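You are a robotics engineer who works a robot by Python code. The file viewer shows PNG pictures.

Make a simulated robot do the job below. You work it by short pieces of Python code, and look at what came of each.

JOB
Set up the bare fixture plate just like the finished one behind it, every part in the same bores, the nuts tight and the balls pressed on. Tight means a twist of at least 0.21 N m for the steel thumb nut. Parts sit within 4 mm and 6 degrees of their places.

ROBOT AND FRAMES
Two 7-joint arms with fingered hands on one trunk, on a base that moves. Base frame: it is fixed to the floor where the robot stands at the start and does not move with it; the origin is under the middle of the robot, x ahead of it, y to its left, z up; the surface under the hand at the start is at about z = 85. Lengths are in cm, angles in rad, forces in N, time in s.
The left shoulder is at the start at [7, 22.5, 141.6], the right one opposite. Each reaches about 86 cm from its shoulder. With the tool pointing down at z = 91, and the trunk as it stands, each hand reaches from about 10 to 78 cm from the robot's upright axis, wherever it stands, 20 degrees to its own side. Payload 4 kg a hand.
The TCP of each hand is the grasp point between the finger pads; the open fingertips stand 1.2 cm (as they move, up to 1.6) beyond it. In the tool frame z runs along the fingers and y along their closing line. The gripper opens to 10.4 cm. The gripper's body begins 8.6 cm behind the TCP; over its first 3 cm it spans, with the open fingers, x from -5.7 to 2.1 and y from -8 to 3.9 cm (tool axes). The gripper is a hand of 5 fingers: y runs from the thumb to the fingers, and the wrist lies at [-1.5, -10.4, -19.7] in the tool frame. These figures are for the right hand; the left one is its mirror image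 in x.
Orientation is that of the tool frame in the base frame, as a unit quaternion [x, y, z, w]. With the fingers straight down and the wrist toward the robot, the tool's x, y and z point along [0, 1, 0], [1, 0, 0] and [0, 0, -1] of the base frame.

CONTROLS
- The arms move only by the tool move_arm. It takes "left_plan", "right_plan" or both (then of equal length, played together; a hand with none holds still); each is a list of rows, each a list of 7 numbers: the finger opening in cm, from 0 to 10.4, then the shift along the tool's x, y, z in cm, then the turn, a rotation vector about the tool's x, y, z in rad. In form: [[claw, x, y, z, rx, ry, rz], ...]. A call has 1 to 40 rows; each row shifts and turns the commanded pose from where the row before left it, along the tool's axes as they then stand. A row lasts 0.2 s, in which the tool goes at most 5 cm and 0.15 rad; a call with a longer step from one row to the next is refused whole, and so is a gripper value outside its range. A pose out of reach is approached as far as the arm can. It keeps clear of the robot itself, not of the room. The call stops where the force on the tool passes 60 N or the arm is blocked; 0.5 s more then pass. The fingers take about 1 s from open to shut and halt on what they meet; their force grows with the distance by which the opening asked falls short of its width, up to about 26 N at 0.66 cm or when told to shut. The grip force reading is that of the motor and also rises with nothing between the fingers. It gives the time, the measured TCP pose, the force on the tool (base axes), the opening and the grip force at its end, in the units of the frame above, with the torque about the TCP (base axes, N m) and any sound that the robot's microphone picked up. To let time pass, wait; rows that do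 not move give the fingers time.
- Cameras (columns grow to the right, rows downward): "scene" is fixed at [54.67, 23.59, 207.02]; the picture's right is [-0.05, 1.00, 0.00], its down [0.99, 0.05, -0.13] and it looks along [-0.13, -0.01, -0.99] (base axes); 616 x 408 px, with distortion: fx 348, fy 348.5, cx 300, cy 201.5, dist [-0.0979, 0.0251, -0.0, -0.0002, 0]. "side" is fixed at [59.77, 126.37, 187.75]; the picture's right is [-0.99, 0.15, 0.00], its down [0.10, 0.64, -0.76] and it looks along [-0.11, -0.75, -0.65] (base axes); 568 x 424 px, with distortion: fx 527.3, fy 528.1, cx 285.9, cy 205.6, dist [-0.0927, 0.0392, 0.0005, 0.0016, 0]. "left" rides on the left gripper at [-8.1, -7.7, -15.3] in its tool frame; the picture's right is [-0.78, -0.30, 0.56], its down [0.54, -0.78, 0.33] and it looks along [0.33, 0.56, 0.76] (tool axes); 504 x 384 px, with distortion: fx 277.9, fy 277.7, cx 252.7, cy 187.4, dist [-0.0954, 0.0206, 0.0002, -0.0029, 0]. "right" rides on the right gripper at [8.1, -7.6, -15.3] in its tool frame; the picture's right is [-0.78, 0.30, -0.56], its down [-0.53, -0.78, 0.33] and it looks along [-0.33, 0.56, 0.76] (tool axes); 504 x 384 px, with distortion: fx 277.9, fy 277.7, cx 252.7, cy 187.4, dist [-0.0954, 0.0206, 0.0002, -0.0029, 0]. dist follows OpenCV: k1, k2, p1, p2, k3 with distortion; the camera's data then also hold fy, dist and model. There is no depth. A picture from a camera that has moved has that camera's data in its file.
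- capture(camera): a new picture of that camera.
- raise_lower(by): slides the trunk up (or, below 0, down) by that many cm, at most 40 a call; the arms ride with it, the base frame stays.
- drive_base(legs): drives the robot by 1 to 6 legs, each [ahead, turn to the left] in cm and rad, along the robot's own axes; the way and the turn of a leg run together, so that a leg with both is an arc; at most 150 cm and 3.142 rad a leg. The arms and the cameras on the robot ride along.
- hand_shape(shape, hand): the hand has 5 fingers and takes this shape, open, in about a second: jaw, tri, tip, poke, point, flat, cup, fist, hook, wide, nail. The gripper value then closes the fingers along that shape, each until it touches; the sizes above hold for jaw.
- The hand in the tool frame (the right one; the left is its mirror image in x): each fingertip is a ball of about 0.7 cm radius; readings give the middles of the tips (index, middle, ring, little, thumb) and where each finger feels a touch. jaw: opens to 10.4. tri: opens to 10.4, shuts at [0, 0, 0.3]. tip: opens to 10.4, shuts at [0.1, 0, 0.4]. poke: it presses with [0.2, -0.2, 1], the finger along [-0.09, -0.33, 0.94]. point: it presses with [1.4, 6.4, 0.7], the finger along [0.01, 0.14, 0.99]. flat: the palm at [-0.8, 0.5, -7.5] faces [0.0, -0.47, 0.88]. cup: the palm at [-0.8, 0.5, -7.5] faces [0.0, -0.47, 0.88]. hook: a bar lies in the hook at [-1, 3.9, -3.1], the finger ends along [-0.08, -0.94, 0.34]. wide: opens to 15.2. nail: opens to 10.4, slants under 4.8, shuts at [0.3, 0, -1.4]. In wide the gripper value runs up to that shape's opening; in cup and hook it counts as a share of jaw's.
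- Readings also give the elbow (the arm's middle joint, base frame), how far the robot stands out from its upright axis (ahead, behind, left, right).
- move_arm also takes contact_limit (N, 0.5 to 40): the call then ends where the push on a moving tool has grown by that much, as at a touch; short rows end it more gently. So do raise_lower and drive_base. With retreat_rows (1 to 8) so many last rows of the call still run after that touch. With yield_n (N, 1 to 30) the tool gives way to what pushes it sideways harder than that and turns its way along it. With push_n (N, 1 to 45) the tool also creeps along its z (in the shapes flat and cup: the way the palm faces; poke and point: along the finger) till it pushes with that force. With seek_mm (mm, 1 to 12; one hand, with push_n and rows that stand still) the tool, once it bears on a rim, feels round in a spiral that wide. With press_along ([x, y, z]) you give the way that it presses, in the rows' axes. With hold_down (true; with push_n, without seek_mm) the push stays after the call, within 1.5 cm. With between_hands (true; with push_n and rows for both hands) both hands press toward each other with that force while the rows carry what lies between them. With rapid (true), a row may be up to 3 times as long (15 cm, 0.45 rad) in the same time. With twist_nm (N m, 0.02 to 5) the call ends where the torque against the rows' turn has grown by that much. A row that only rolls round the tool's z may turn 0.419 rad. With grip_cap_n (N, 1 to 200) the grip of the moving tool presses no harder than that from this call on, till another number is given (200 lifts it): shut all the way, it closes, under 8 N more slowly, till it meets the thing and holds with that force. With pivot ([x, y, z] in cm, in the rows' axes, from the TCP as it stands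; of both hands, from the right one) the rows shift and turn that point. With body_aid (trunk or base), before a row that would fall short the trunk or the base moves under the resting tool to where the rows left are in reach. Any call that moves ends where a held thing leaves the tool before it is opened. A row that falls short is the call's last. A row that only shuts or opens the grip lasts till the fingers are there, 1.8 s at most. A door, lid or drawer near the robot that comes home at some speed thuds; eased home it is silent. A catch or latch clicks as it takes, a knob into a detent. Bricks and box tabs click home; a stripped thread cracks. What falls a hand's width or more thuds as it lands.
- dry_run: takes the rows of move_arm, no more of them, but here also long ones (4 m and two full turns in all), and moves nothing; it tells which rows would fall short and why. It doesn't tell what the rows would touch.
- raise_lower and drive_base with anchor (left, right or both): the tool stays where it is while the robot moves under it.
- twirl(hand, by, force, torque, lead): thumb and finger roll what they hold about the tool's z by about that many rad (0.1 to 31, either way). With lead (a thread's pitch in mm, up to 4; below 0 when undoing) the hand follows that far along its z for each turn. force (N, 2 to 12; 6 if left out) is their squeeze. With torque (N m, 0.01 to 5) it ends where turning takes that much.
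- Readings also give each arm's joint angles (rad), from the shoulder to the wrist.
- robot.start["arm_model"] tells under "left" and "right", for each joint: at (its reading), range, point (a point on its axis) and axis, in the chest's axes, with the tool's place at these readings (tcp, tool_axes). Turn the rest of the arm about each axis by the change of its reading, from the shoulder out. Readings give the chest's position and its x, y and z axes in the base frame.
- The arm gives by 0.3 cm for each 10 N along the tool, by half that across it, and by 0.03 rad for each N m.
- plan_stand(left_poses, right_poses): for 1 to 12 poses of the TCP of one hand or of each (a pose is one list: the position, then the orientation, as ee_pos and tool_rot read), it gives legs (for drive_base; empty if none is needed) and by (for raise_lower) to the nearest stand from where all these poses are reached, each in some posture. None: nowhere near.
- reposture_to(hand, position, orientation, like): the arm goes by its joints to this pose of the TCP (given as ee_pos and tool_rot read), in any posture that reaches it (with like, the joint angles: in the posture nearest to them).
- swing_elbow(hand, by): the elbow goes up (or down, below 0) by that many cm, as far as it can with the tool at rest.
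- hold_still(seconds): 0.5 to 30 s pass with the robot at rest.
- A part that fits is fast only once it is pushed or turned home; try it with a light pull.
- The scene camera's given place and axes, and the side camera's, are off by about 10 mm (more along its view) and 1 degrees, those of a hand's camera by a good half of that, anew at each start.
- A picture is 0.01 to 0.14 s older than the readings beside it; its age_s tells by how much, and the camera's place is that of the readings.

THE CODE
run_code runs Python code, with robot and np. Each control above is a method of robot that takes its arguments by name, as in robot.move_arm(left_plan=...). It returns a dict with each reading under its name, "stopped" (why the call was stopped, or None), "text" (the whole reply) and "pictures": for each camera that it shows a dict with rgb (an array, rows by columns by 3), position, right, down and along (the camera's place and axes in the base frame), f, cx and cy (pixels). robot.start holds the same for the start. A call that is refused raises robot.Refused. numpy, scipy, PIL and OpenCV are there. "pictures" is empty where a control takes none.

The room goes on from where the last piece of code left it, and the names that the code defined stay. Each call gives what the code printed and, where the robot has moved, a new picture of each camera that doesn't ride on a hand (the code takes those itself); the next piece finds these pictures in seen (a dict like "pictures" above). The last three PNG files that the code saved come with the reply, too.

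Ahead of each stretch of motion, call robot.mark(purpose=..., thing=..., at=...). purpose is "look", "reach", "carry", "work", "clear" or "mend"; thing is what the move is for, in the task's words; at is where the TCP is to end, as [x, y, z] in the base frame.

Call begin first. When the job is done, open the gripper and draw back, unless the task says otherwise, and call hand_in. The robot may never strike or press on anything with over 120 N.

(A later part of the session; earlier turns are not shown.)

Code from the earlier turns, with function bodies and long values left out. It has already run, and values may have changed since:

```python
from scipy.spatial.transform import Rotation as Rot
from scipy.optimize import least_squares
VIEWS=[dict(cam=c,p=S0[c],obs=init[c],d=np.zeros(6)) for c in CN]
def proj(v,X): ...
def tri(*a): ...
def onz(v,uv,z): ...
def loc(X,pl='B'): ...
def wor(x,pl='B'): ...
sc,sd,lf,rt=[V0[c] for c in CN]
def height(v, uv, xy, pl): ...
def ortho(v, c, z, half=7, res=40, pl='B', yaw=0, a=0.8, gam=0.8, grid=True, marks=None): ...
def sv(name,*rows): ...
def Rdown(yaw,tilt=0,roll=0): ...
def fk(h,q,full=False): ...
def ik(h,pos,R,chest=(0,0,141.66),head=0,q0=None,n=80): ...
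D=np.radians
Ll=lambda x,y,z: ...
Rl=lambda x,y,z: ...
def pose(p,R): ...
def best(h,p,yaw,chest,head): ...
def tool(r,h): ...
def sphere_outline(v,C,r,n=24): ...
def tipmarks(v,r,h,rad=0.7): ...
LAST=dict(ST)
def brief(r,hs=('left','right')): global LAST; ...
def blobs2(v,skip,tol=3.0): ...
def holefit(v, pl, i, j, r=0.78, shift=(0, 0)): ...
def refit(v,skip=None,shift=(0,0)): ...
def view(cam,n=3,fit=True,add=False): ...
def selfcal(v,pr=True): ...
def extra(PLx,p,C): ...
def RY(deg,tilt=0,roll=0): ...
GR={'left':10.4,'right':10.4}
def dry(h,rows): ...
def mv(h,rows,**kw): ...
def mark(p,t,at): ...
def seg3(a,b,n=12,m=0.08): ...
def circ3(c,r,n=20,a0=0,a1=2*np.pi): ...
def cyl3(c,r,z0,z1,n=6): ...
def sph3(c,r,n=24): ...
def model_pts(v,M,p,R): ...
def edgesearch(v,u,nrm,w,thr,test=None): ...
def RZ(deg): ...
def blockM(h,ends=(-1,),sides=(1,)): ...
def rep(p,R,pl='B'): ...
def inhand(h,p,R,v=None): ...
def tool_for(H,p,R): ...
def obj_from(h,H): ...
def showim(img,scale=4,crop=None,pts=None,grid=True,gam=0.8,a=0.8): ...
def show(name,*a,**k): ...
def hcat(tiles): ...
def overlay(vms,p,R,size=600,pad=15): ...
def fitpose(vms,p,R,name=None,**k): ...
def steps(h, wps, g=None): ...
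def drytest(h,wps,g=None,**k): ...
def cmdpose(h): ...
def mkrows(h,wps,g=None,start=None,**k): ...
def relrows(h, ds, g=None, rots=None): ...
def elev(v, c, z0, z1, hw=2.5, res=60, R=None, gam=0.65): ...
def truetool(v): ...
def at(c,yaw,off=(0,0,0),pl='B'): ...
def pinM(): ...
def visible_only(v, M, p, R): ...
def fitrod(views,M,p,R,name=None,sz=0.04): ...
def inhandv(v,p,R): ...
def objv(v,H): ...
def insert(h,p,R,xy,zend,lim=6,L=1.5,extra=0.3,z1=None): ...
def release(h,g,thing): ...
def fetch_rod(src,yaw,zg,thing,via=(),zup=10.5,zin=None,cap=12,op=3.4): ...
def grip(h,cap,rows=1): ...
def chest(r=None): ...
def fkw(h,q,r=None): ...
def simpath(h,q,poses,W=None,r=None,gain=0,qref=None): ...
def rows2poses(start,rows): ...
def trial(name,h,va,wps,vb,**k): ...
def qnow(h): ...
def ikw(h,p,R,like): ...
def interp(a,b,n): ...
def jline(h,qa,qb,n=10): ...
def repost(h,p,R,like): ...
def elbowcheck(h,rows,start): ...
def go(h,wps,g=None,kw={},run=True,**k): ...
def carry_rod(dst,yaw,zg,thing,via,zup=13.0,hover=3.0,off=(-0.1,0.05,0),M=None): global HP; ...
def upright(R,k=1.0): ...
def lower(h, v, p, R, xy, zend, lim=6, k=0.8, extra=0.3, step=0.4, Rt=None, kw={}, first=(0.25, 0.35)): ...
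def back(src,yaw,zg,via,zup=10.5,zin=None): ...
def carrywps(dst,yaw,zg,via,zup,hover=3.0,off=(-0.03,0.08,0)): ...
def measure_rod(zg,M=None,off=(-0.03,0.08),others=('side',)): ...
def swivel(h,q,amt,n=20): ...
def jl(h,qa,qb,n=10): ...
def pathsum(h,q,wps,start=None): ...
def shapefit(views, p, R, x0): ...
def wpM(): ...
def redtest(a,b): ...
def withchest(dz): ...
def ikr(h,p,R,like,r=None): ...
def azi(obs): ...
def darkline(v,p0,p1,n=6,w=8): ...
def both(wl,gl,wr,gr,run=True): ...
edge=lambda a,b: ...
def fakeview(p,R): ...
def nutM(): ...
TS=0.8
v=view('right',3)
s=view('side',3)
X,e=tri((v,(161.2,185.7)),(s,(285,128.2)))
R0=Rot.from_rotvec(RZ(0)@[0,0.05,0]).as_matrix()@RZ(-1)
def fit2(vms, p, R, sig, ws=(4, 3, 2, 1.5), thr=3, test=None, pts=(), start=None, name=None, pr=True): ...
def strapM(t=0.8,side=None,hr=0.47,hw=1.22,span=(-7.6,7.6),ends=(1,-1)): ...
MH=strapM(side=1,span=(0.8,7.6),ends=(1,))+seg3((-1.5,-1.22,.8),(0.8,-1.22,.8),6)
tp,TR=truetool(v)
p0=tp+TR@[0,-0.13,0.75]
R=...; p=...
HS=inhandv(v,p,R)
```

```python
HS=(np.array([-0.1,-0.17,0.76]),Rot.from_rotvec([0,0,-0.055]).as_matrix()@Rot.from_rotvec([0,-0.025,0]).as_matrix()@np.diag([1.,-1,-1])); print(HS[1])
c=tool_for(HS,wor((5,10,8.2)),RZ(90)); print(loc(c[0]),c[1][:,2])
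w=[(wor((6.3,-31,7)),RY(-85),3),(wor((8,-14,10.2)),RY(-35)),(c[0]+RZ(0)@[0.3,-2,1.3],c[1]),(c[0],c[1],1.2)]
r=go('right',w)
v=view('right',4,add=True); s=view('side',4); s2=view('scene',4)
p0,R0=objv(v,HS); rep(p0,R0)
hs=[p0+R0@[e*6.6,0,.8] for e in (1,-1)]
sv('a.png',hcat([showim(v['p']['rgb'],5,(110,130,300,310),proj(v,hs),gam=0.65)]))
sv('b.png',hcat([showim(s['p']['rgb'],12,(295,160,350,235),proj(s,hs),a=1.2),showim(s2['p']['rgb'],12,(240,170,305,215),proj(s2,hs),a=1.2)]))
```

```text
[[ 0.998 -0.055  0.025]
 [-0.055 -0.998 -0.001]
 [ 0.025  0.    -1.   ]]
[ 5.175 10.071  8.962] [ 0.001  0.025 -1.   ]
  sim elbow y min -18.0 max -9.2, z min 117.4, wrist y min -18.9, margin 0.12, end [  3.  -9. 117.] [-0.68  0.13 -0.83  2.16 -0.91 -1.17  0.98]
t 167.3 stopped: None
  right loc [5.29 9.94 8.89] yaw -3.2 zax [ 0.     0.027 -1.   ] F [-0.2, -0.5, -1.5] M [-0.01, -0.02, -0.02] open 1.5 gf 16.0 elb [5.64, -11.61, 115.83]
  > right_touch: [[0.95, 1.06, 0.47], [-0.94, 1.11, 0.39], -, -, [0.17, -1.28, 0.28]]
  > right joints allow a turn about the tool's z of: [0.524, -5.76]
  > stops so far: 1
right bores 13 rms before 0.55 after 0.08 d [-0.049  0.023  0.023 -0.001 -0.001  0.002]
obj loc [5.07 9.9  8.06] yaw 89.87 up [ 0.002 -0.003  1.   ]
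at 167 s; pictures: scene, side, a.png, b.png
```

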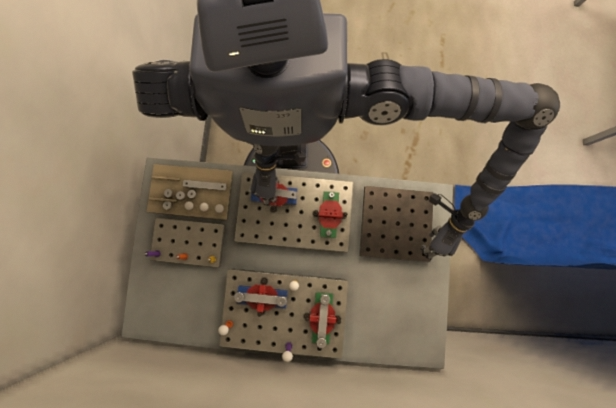

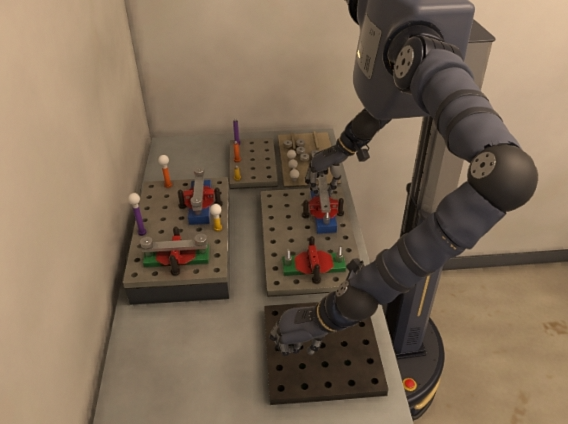

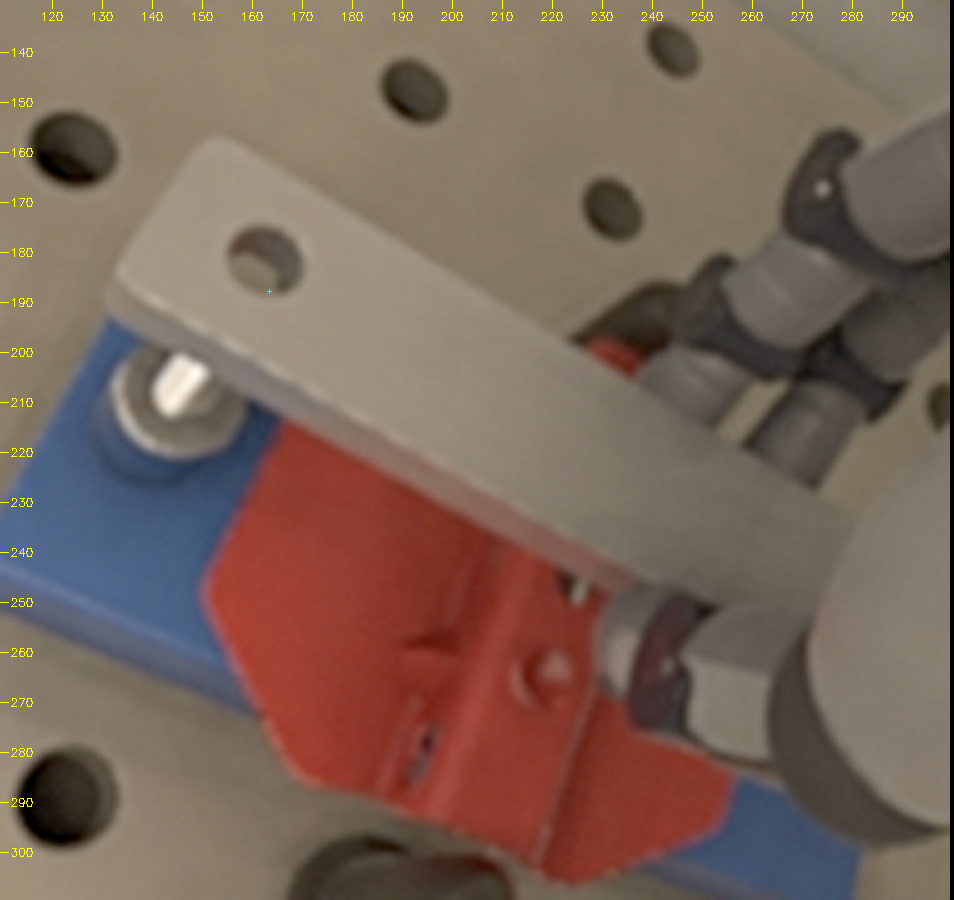

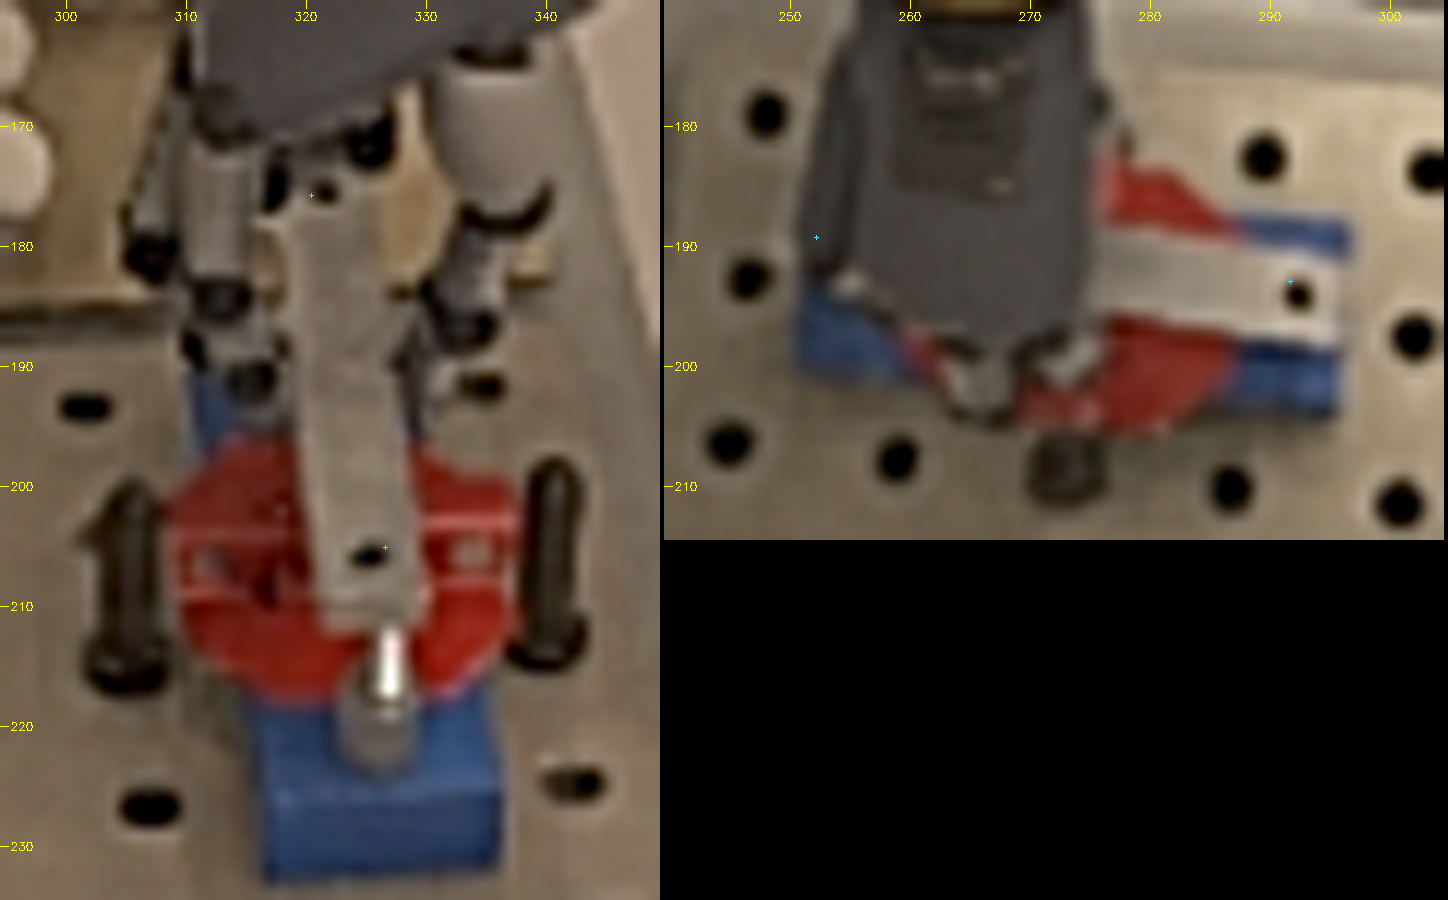

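```python
def darkc(v,uv,r=2.2):
    g=v['p']['rgb'].astype(np.float32).mean(2); uv=np.array(uv,float)
    for it in range(4):
        x0,y0=int(round(uv[0])),int(round(uv[1])); n=int(r+2); yy,xx=np.mgrid[y0-n:y0+n+1,x0-n:x0+n+1]; d=np.hypot(xx-uv[0],yy-uv[1]); I=g[yy,xx]
        bg=np.median(I[(d>r)&(d<r+1.2)]); w=np.maximum(bg-I-0.25*(bg-I[d<r].min()),0)*np.clip(r+.5-d,0,1); uv=np.array([(w*xx).sum(),(w*yy).sum()])/w.sum()
    return uv
a,b,c_=darkc(s,(325.2,205.8),1.8),darkc(s,(321.5,175.5),1.5),darkc(s2,(292.4,194),1.8); print(a,b,c_)
pts=[(v,(6.6,0,.8),(162.5,181.7),0.5),(s,(6.6,0,.8),a,0.2),(s,(-6.6,0,.8),b,0.3),(s2,(6.6,0,.8),c_,0.15)]
p,R=fit2([(v,MH),(s,strapM(span=(-3,7.6),ends=(1,))),(s2,strapM(span=(2,7.6),ends=(1,)))],p0,R0,(.2,.2,.15,.05,.05,.08),pts=pts,name='b.png'); rep(p,R); print(inhandv(v,p,R)[0])
print('holes',loc(p+R@[6.6,0,0]),loc(p+R@[-6.6,0,0]))
def studM(h): return circ3((0,0,h+2.0),0.9,24)+cyl3((0,0),0.4,h+3.0,h+4.3,6)
for vv,c in ((v,(5,16.6,0)),(vg0:=[x for x in VIEWS if x['cam']=='right'][-2],(5,3.4,0))):
    q,Q=fit2([(vv,studM(2.8))],wor(c),RZ(0),(.1,.1,.02,.003,.003,.001),ws=(2,1.5),name='a.png'); rep(q,Q)
```

```text
[325.33  205.891] [321.442 175.326] [292.408 194.171]
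fit [ 0.198 -0.014  0.046  0.023  0.023 -0.052] sd [0.012 0.024 0.04  0.015 0.007 0.004] n [77, 76, 52] med 0.19
obj loc [ 5.09 10.1   8.11] yaw 86.90 up [0.026 0.019 0.999]
[ 0.1   -0.167  0.719]
holes [ 5.443 16.687  7.976] [4.729 3.509 8.244]
fit [-0.045 -0.022 -0.     0.    -0.    -0.   ] sd [0.027 0.022 0.02  0.003 0.003 0.001] n [30] med 0.33
obj loc [ 4.95 16.58 -0.  ] yaw -0.00 up [-0. -0.  1.]
fit [ 0.06  -0.013  0.002  0.     0.    -0.   ] sd [0.026 0.02  0.02  0.003 0.003 0.001] n [35] med 0.29
obj loc [5.06 3.39 0.  ] yaw 0.00 up [ 0. -0.  1.]
at 167 s; pictures: b.png, a.png
```

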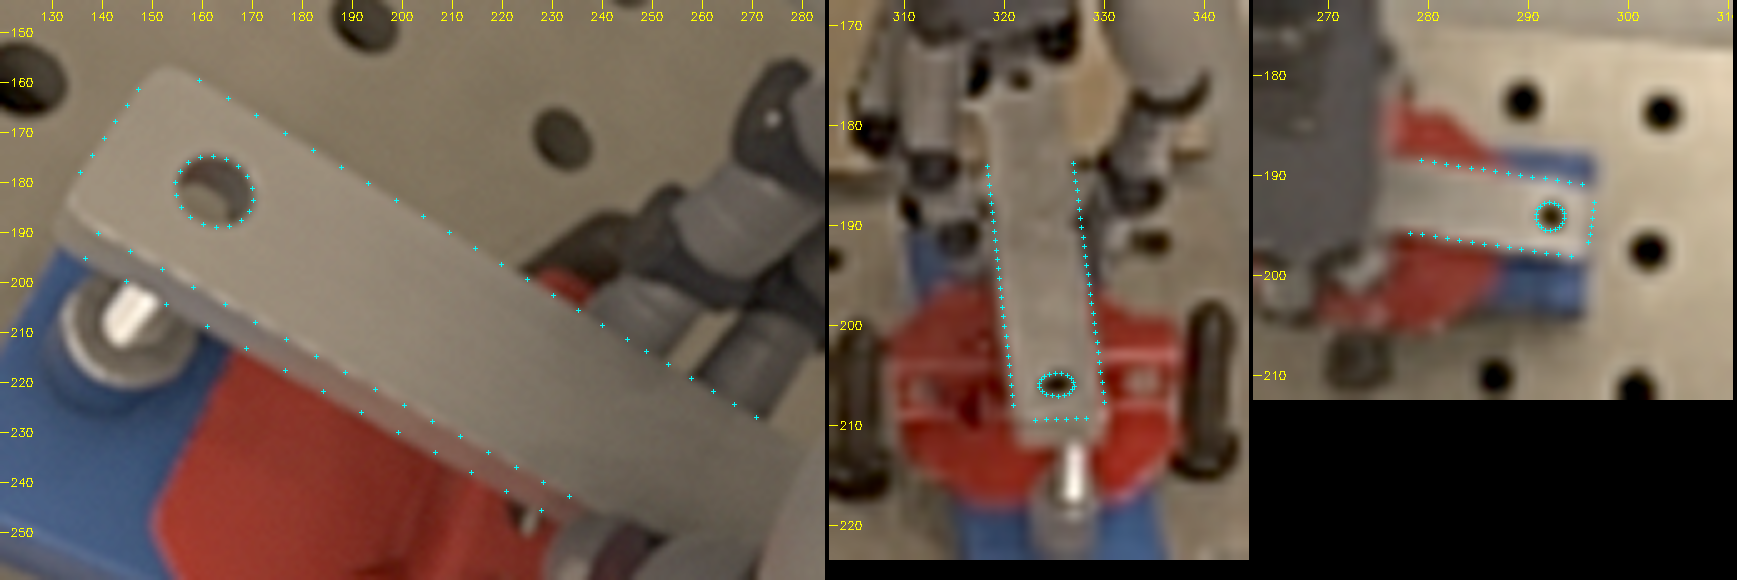

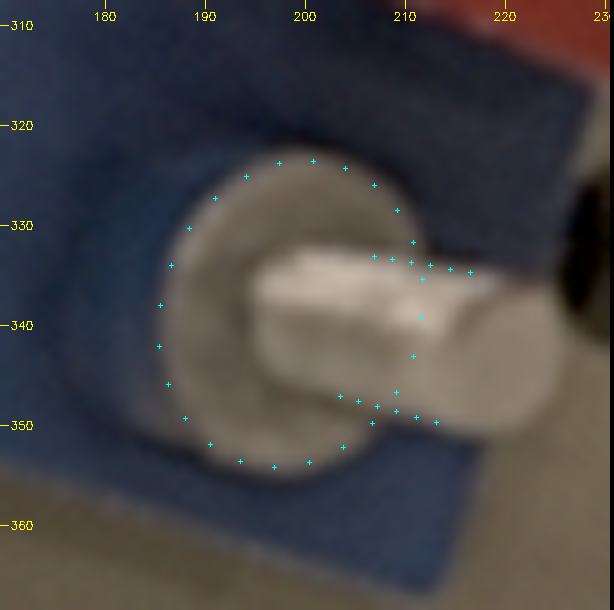

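```python
def correct(h,v,p,R,pt,Rt,n=2,g=None):
    tp,TR=truetool(v); H=(TR.T@(p-tp),TR.T@R); a,A=tp,TR; rows=[]
    for q,Q in interp((p,R),(pt,Rt),n):
        b,B=tool_for(H,q,Q); rows.append([float(GR[h] if g is None else g),*map(float,A.T@(b-a)),*map(float,Rot.from_matrix(A.T@B).as_rotvec())]); a,A=b,B
    return rows
Rt=RZ(90.4)@Rot.from_rotvec([0.008,0.008,0]).as_matrix()
r=mv('right',correct('right',v,p,R,wor((5.01,9.99,7.8)),Rt),contact_limit=3)
HS=inhandv(v,p,R)
def strapfit(H,name='b.png',far=True):
    v=view('right',4); s=view('side',4); s2=view('scene',4); p0,R0=objv(v,H)
    hs=[p0+R0@[e*6.6,0,.8] for e in (1,-1)]; us=proj(s,hs); uc=proj(s2,hs)
    pts=[(s,(6.6,0,.8),darkc(s,us[0],1.8),0.3),(s2,(6.6,0,.8),darkc(s2,uc[0],1.8),0.2)]+([(s,(-6.6,0,.8),darkc(s,us[1],1.6),0.3)] if far else [])
    print([q[2] for q in pts],us,uc)
    p,R=fit2([(v,MH),(s,strapM(span=(-3,7.6),ends=(1,))),(s2,strapM(span=(2,7.6),ends=(1,)))],p0,R0,(.15,.15,.1,.03,.02,.04),pts=pts,name=name); rep(p,R)
    print('holes',loc(p+R@[6.6,0,0]),loc(p+R@[-6.6,0,0])); return v,p,R
v,p,R=strapfit(HS)
```

```text
t 168.2 stopped: None
  right loc [5.15 9.88 8.61] yaw 0.3 zax [ 0.014  0.032 -0.999] F [0.7, -0.6, -1.7] M [0.03, 0.0, 0.0] open 1.55 gf 16.2 elb [5.84, -12.98, 116.01]
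  > right_touch: [[0.93, 1.09, 0.44], [-0.98, 1.09, 0.41], -, -, [0.1, -1.33, 0.3]]
  > right joints allow a turn about the tool's z of: [0.698, -5.411]
  > stops so far: 1
right bores 14 rms before 0.90 after 0.09 d [ 0.053  0.078  0.002  0.001  0.002 -0.   ]
[array([327.546, 205.911]), array([291.865, 192.436]), array([318.808, 175.806])] [[327.148 205.89 ]
 [320.549 175.887]] [[291.795 192.603]
 [252.252 189.248]]
fit [ 0.051 -0.051 -0.083  0.016 -0.009  0.019] sd [0.014 0.023 0.036 0.013 0.006 0.004] n [77, 76, 52] med 0.22
obj loc [5.02 9.94 7.83] yaw 91.50 up [0.024 0.009 1.   ]
holes [ 4.847 16.542  7.778] [5.193 3.347 7.886]
at 168 s; pictures: scene, side, b.png
```

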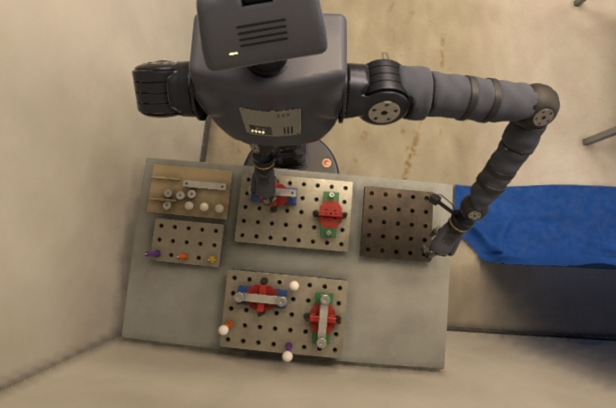

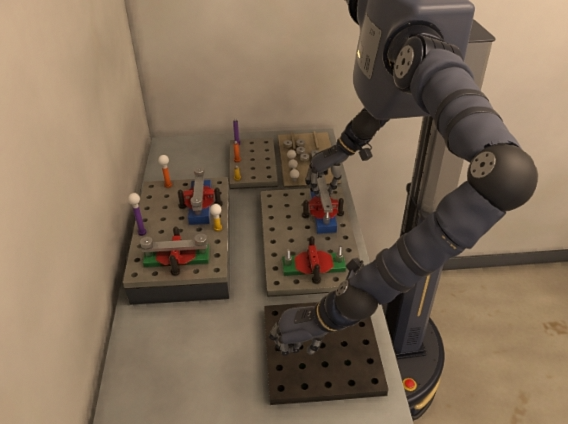

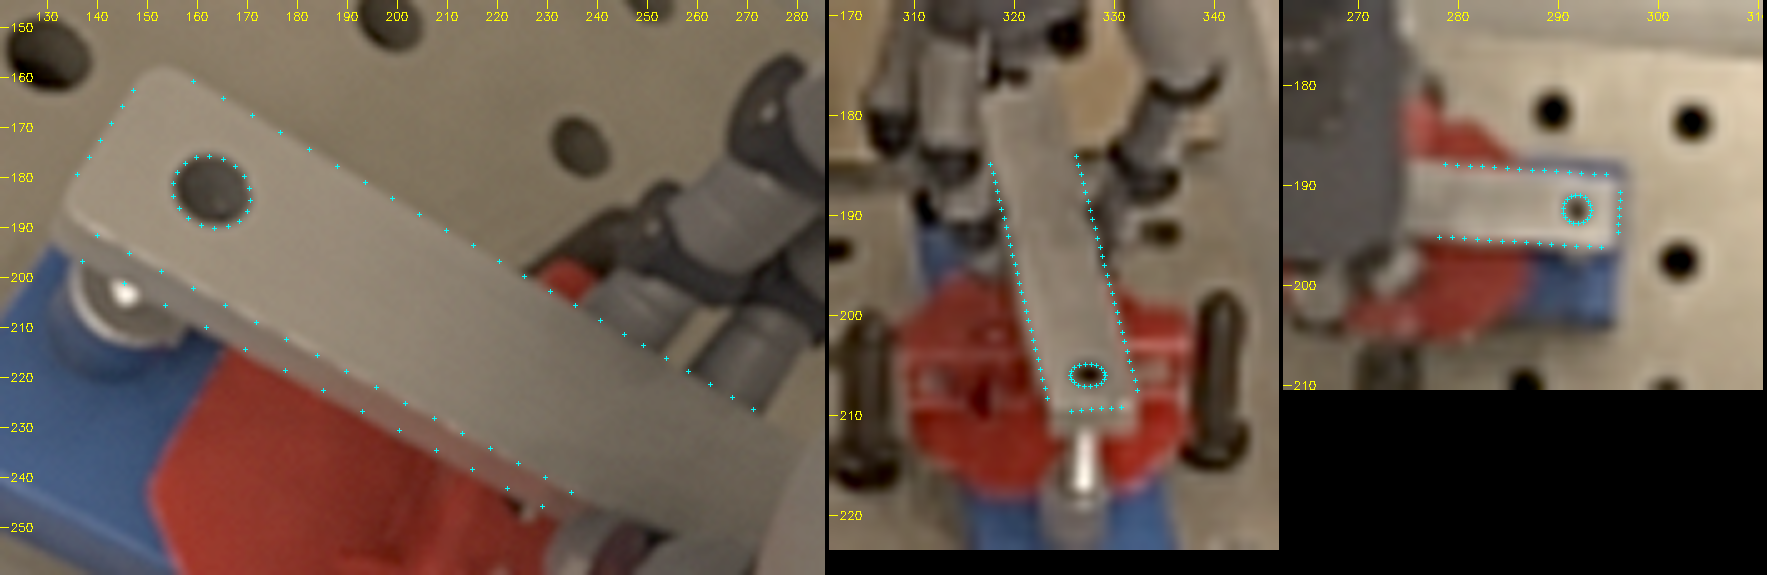

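```python
HS=inhandv(v,p,R)
r=mv('right',relrows('right',[(0.0,0.04,-0.1),(0,0,-0.15),(0,0,-0.2),(0,0,-0.2),(0,0,-0.3)]+[(0,0,-0.4)]*4+[(0,0,-0.25)]*2,rots=[(0,-0.01,D(-0.95))]),contact_limit=4)
v,p,R=strapfit(HS,far=False)
```

```text
t 170.9 stopped: stopped in row 11 (right hand): the force on the tool changed by as much as was asked; the commanded pose now lies on the row's line, as far along as the tool got
  right loc [ 5.06 10.14  6.17] yaw -0.7 zax [ 0.022  0.035 -0.999] F [0.1, -0.9, 0.2] M [0.01, 0.01, 0.0] open 1.57 gf 15.6 elb [6.21, -12.53, 115.85]
  > right_touch: [[0.89, 1.06, 0.44], [-0.94, 1.04, 0.38], -, -, [0.08, -1.36, 0.3]]
  > right joints allow a turn about the tool's z of: [0.698, -5.061]
  > stops so far: 1
  > stopped in row 11 (right hand): the force on the tool changed by as much as was asked; the commanded pose now lies on the row's line, as far along as the tool got
right bores 14 rms before 1.26 after 0.09 d [-0.036  0.127  0.088 -0.001  0.001  0.001]
[array([329.087, 212.197]), array([292.155, 193.588])] [[327.183 213.952]
 [320.606 184.145]] [[292.993 193.712]
 [254.359 190.524]]
fit [-0.123 -0.076  0.116  0.005 -0.035  0.022] sd [0.017 0.029 0.048 0.013 0.009 0.005] n [74, 76, 52] med 0.28
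obj loc [ 4.97 10.11  5.36] yaw 91.65 up [ 0.023 -0.03   0.999]
holes [ 4.778 16.706  5.56 ] [5.158 3.518 5.159]
at 171 s; pictures: scene, side, b.png
```

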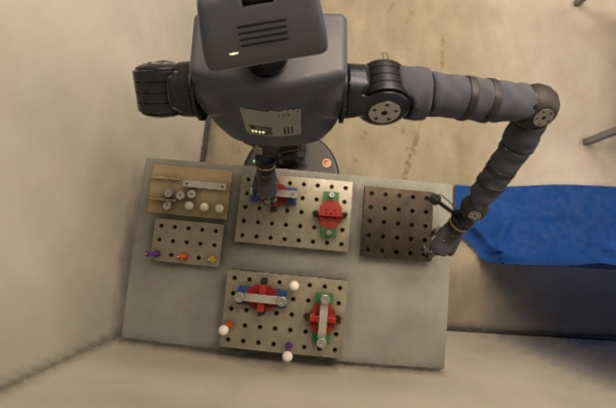

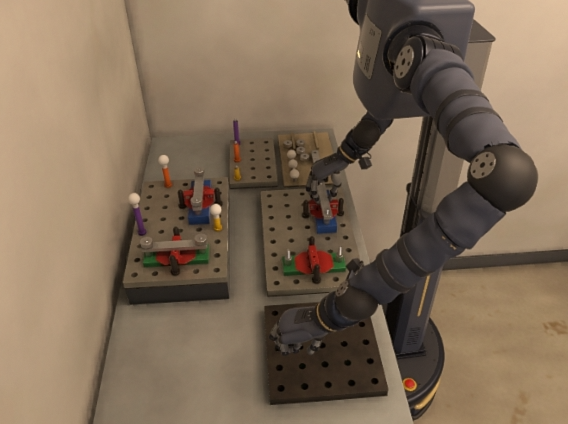

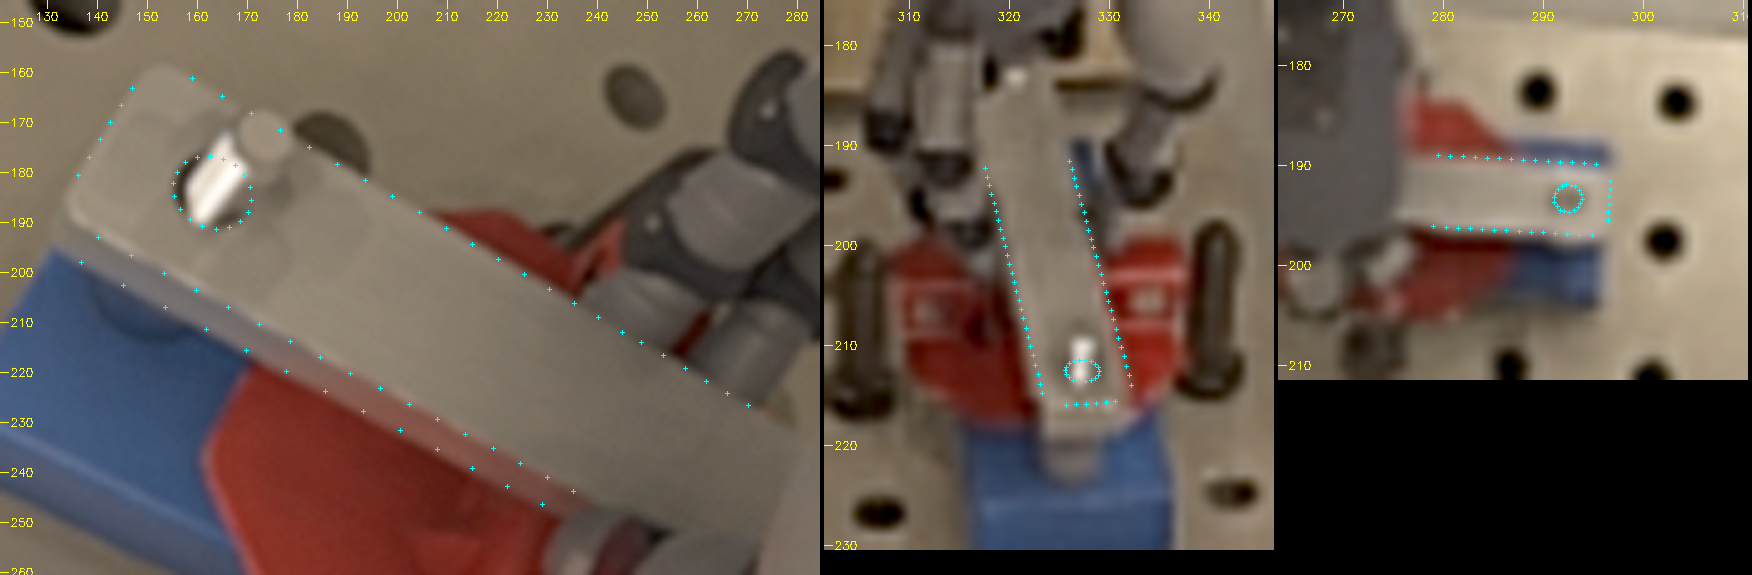

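```python
release('right',3.5,'strap')
tp,TR=tool(LAST,'right')
SA=(3.33,-16.05)
mark('reach','strap',wor((*SA,-0.5)))
w=[(tp+[0,0,3.7],RY(0),2.5),(wor((5.5,-3,9.5)),RY(0)),(wor((SA[0]+0.1,SA[1]+1,6)),RY(0,-0.045)),(wor((SA[0]+0.1,SA[1],2.3)),RY(0,-0.045),2)]
r=go('right',w,3.9)
v=view('right',4,add=True); s=view('side',4); s2=view('scene',4); vs2=v
p,R=fit2([(v,strapM(side=1,span=(0.5,7.6),ends=(1,))),(sd,strapM()),(sc,strapM())],wor((*SA,-1.5)),RZ(90),(.2,.2,.3,.003,.003,.03),name='b.png'); rep(p,R)
sv('a.png',hcat([showim(v['p']['rgb'],3),]))
sv('c.png',hcat([showim(s['p']['rgb'],10,(290,175,355,240),a=1.2),showim(s2['p']['rgb'],10,(240,170,305,215),a=1.2)]))
```

```text
t 172.4 stopped: None
  right loc [ 5.03 10.17  6.21] yaw -0.7 zax [ 0.024  0.033 -0.999] F [-1.4, 0.3, 1.6] M [-0.04, 0.08, -0.01] open 3.54 gf 0.0 elb [6.21, -12.53, 115.85]
  > left_mean force: [-0.17, -0.12, -0.18]
  > right_mean force: [-0.06, -0.33, 0.9]
  > right_touch: [-, -, -, -, [0.34, -3.05, 1.23]]
  > right joints allow a turn about the tool's z of: [0.698, -5.061]
  > stops so far: 1
  sim elbow y min -31.8 max -12.2, z min 116.0, wrist y min -13.2, margin 0.16, end [  6. -31. 130.] [-0.95  0.88 -0.42  2.08 -0.85 -0.69  1.65]
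Traceback (most recent call last):
  File "code81", line 7, in <module>
    r=go('right',w,3.9)
  File "code42", line 18, in go
    if not ok: raise RuntimeError('elbow near wall')
               ^^^^^^^^^^^^^^^^^^^^^^^^^^^^^^^^^^^^^
RuntimeError: elbow near wall
at 172 s; pictures: scene, side
```

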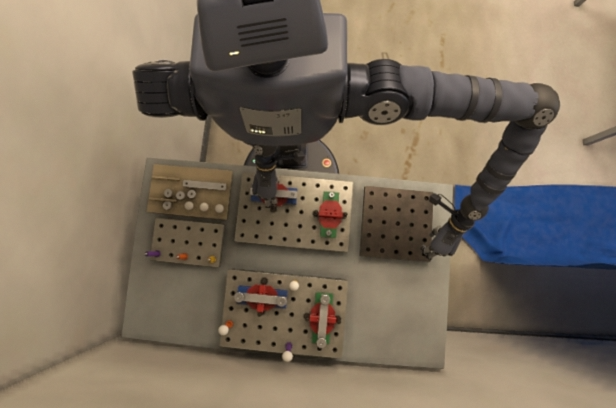

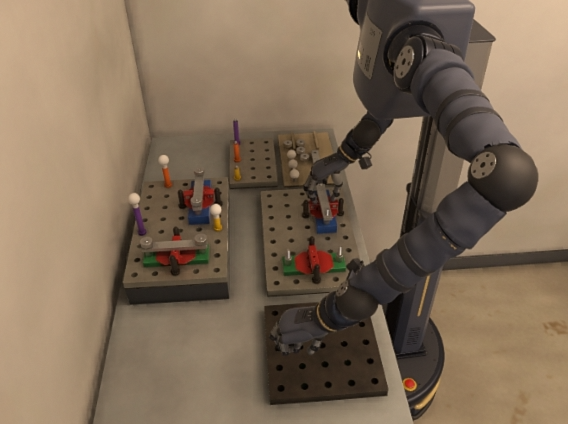

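```python
st=cmdpose('right')
qa=pathsum('right',qnow('right'),[(wor((5,10,10)),RY(0))],st)
qh=pathsum('right',qa,[(wor((SA[0]+0.1,SA[1],5)),RY(0,-0.045))])
for amt in (-0.7,-1.1,-1.5):
    qb=swivel('right',qh,amt); print(amt,qb.round(2),fkw('right',qb)[2][3].round(0)); jl('right',qa,qb,6)
    q=pathsum('right',qb,[(wor((*SA,-0.5)),RY(0,-0.045))]); q=pathsum('right',q,[(wor((*SA,5)),RY(0)),(wor((12,-3,9.5)),RY(25)),(wor((14,12,10)),RY(55)),(wor((10,30,9.5)),RY(90))])
```

```text
elbow y -11.8..-11.8 zmin 116.0 margin 0.32 end [  6. -12. 116.] [-0.59  0.22 -0.93  2.2  -0.88 -1.28  0.99]
   elbow y -32.9..-12.9 zmin 116.3 margin 0.17 end [  8. -33. 132.] [-0.98  0.97 -0.43  2.18 -0.83 -0.77  1.68]
-0.7 [-1.12  0.66 -0.14  2.18 -0.65 -0.53  1.25] [  0. -26. 130.]
  0.0 tcp [ 5. 10. 10.] tilt 0 elbow [  5.6 -11.8 116. ] wrist [ 24.7  12.7 116.9]
  0.2 tcp [4.6 5.6 7.5] tilt 1 elbow [  3.7 -14.3 117.9] wrist [ 24.2   8.8 114.5]
  0.3 tcp [4.  1.  5.6] tilt 1 elbow [  2.2 -16.8 120.1] wrist [ 23.5   4.5 112.6]
  0.5 tcp [ 3.5 -3.6  4.4] tilt 1 elbow [  1.  -19.3 122.5] wrist [ 22.6   0.1 111.3]
  0.7 tcp [ 3.2 -8.1  3.9] tilt 1 elbow [  0.3 -21.7 125.1] wrist [ 21.8  -4.4 110.8]
  0.8 tcp [  3.2 -12.3   4.2] tilt 2 elbow [ -0.1 -23.9 127.8] wrist [ 21.2  -8.9 110.8]
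  1.0 tcp [  3.4 -16.1   5. ] tilt 3 elbow [  0.  -26.1 130.5] wrist [ 20.9 -13.2 111.4]
   elbow y -24.8..-23.4 zmin 126.8 margin 0.10 end [  0. -23. 127.] [-1.    0.56 -0.18  1.98 -0.72 -0.43  1.27]
   elbow y -30.2..-7.2 zmin 112.7 margin 0.09 end [ 35.  -7. 113.] [ 0.36  0.1  -1.29  1.74  0.49 -1.1  -0.18]
-1.1 [-1.13  0.5  -0.04  2.18 -0.46 -0.45  0.96] [ -3. -22. 130.]
  0.0 tcp [ 5. 10. 10.] tilt 0 elbow [  5.6 -11.8 116. ] wrist [ 24.7  12.7 116.9]
  0.2 tcp [4.7 6.3 7.5] tilt 1 elbow [  3.6 -13.5 117.8] wrist [ 24.7   9.  114.6]
  0.3 tcp [4.3 2.1 5.5] tilt 2 elbow [  1.8 -15.3 119.8] wrist [ 24.3   4.9 112.8]
  0.5 tcp [ 3.8 -2.3  4.2] tilt 2 elbow [  0.2 -17.  122.1] wrist [ 23.5   0.5 111.4]
  0.7 tcp [ 3.4 -7.   3.7] tilt 1 elbow [ -1.  -18.8 124.5] wrist [ 22.6  -4.  110.8]
  0.8 tcp [  3.3 -11.6   3.9] tilt 0 elbow [ -2.  -20.5 127.1] wrist [ 21.7  -8.6 110.8]
  1.0 tcp [  3.4 -16.1   5. ] tilt 3 elbow [ -2.6 -22.1 129.7] wrist [ 20.9 -13.2 111.4]
   elbow y -21.0..-19.7 zmin 126.2 margin 0.08 end [ -2. -20. 126.] [-1.02  0.43 -0.07  1.98 -0.52 -0.34  0.96]
   elbow y -27.7..-6.6 zmin 112.1 margin 0.06 end [ 33.  -7. 112.] [ 0.3   0.08 -1.23  1.74  0.47 -1.13 -0.25]
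-1.5 [-1.13  0.38  0.04  2.18 -0.25 -0.4   0.66] [ -4. -19. 129.]
  0.0 tcp [ 5. 10. 10.] tilt 0 elbow [  5.6 -11.8 116. ] wrist [ 24.7  12.7 116.9]
  0.2 tcp [4.7 6.9 7.4] tilt 3 elbow [  3.5 -12.9 117.7] wrist [ 25.1   9.2 114.8]
  0.3 tcp [4.3 3.2 5.4] tilt 4 elbow [  1.5 -14.  119.6] wrist [ 25.    5.2 112.9]
  0.5 tcp [ 3.8 -1.   4. ] tilt 4 elbow [ -0.2 -15.1 121.7] wrist [ 24.4   0.9 111.6]
  0.7 tcp [ 3.5 -5.7  3.4] tilt 4 elbow [ -1.8 -16.3 124. ] wrist [ 23.4  -3.7 110.8]
  0.8 tcp [  3.3 -10.8   3.7] tilt 2 elbow [ -3.1 -17.4 126.4] wrist [ 22.2  -8.4 110.7]
  1.0 tcp [  3.4 -16.1   5. ] tilt 3 elbow [ -4.2 -18.6 129. ] wrist [ 20.9 -13.2 111.4]
   elbow y -17.7..-16.8 zmin 125.7 margin 0.07 end [ -3. -17. 126.] [-1.02  0.33  0.    1.98 -0.29 -0.3   0.65]
   elbow y -24.4..-5.6 zmin 111.4 margin 0.06 end [ 31.  -6. 112.] [ 0.22  0.05 -1.15  1.74  0.43 -1.17 -0.34]
at 172 s; pictures: scene, side
```

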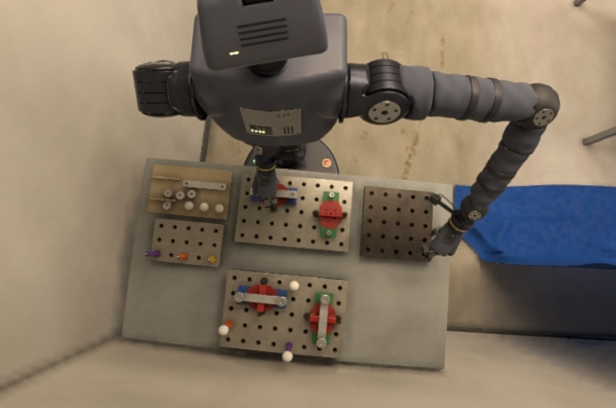

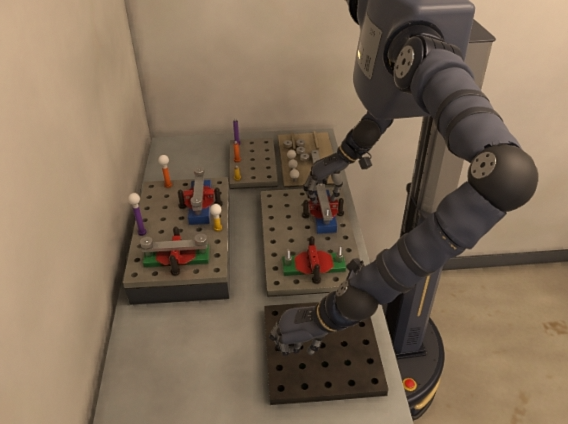

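```python
WALL=-29.5
w=[(tp+[0,0,3.7],RY(0),2.5),(wor((5.2,1,9.7)),RY(0)),(wor((4.8,-4,8.5)),RY(0))]
qa=pathsum('right',qnow('right'),w,st)
tgt=(wor((SA[0]+0.1,SA[1],2.8)),RY(0,-0.045))
qh=pathsum('right',qa,[tgt]); qb=swivel('right',qh,-1.15); jl('right',qa,qb,6); print(qb)
r=go('right',w,3.9)
r=repost('right',*tgt,qb)
v=view('right',4,add=True); s=view('side',4); s2=view('scene',4); vs2=v
p,R=fit2([(v,strapM(side=1,span=(0.5,7.6),ends=(1,))),(sd,strapM()),(sc,strapM())],wor((*SA,-1.5)),RZ(90),(.2,.2,.3,.003,.003,.03),name='b.png'); rep(p,R)
sv('a.png',hcat([showim(v['p']['rgb'],3),]))
sv('c.png',hcat([showim(s['p']['rgb'],10,(290,175,355,240),a=1.2),showim(s2['p']['rgb'],10,(240,170,305,215),a=1.2)]))
```

```text
elbow y -25.5..-12.2 zmin 116.0 margin 0.17 end [  6. -26. 123.] [-0.74  0.66 -0.67  2.34 -0.67 -1.08  1.19]
   elbow y -31.4..-26.4 zmin 123.9 margin 0.19 end [  7. -31. 130.] [-0.95  0.9  -0.42  2.1  -0.84 -0.71  1.65]
  0.0 tcp [ 4.8 -4.   8.5] tilt 0 elbow [  5.9 -25.5 123. ] wrist [ 23.8  -1.3 115.4]
  0.2 tcp [ 5.1 -4.9  7.2] tilt 1 elbow [  4.3 -24.7 123.5] wrist [ 24.1  -2.6 114.1]
  0.3 tcp [ 5.2 -6.2  6. ] tilt 1 elbow [  2.8 -23.8 124.1] wrist [ 24.1  -4.2 112.8]
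  0.5 tcp [ 5.2 -8.   4.9] tilt 2 elbow [  1.4 -22.9 124.9] wrist [ 23.8  -6.1 111.7]
  0.7 tcp [  4.9 -10.3   3.9] tilt 2 elbow [ -0.1 -22.  125.8] wrist [ 23.2  -8.2 110.6]
  0.8 tcp [  4.3 -13.    3.2] tilt 2 elbow [ -1.5 -21.1 126.9] wrist [ 22.3 -10.6 109.8]
  1.0 tcp [  3.4 -16.1   2.8] tilt 3 elbow [ -2.8 -20.2 128.1] wrist [ 20.9 -13.2 109.2]
[-1.087  0.439 -0.031  2.1   -0.422 -0.391  0.873]
  sim elbow y min -25.5 max -12.2, z min 116.0, wrist y min -1.3, margin 0.17, end [  6. -26. 123.] [-0.74  0.66 -0.67  2.34 -0.67 -1.08  1.19]
t 174.2 stopped: None
  right loc [ 4.83 -4.05  8.52] yaw 0.1 zax [ 0.002  0.007 -1.   ] F [-0.9, 0.1, 0.5] M [-0.01, -0.01, 0.01] open 4.01 gf 0.0 elb [5.77, -25.46, 123.33]
  > right joints allow a turn about the tool's z of: [1.222, -5.585]
  > stops so far: 1
t 176.0 stopped: None
  right loc [  3.43 -16.11   2.76] yaw -0.2 zax [ 0.044 -0.003 -0.999] F [0.1, 0.4, 0.2] M [-0.01, -0.01, -0.01] open 4.01 gf 0.1 elb [-2.85, -19.78, 128.15]
  > stops so far: 1
[-1.089, 0.428, -0.026, 2.1, -0.414, -0.386, 0.859]
right bores 10 rms before 1.85 after 0.06 d [ 0.053  0.082  0.137 -0.003  0.003 -0.001]
fit [ 0.094 -0.039  0.054 -0.     0.001  0.001] sd [0.016 0.016 0.035 0.003 0.003 0.003] n [69, 124, 124] med 0.19
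obj loc [  3.37 -15.96  -1.45] yaw 90.08 up [-0.     0.001  1.   ]
at 176 s; pictures: scene, side, b.png, a.png, c.png
```

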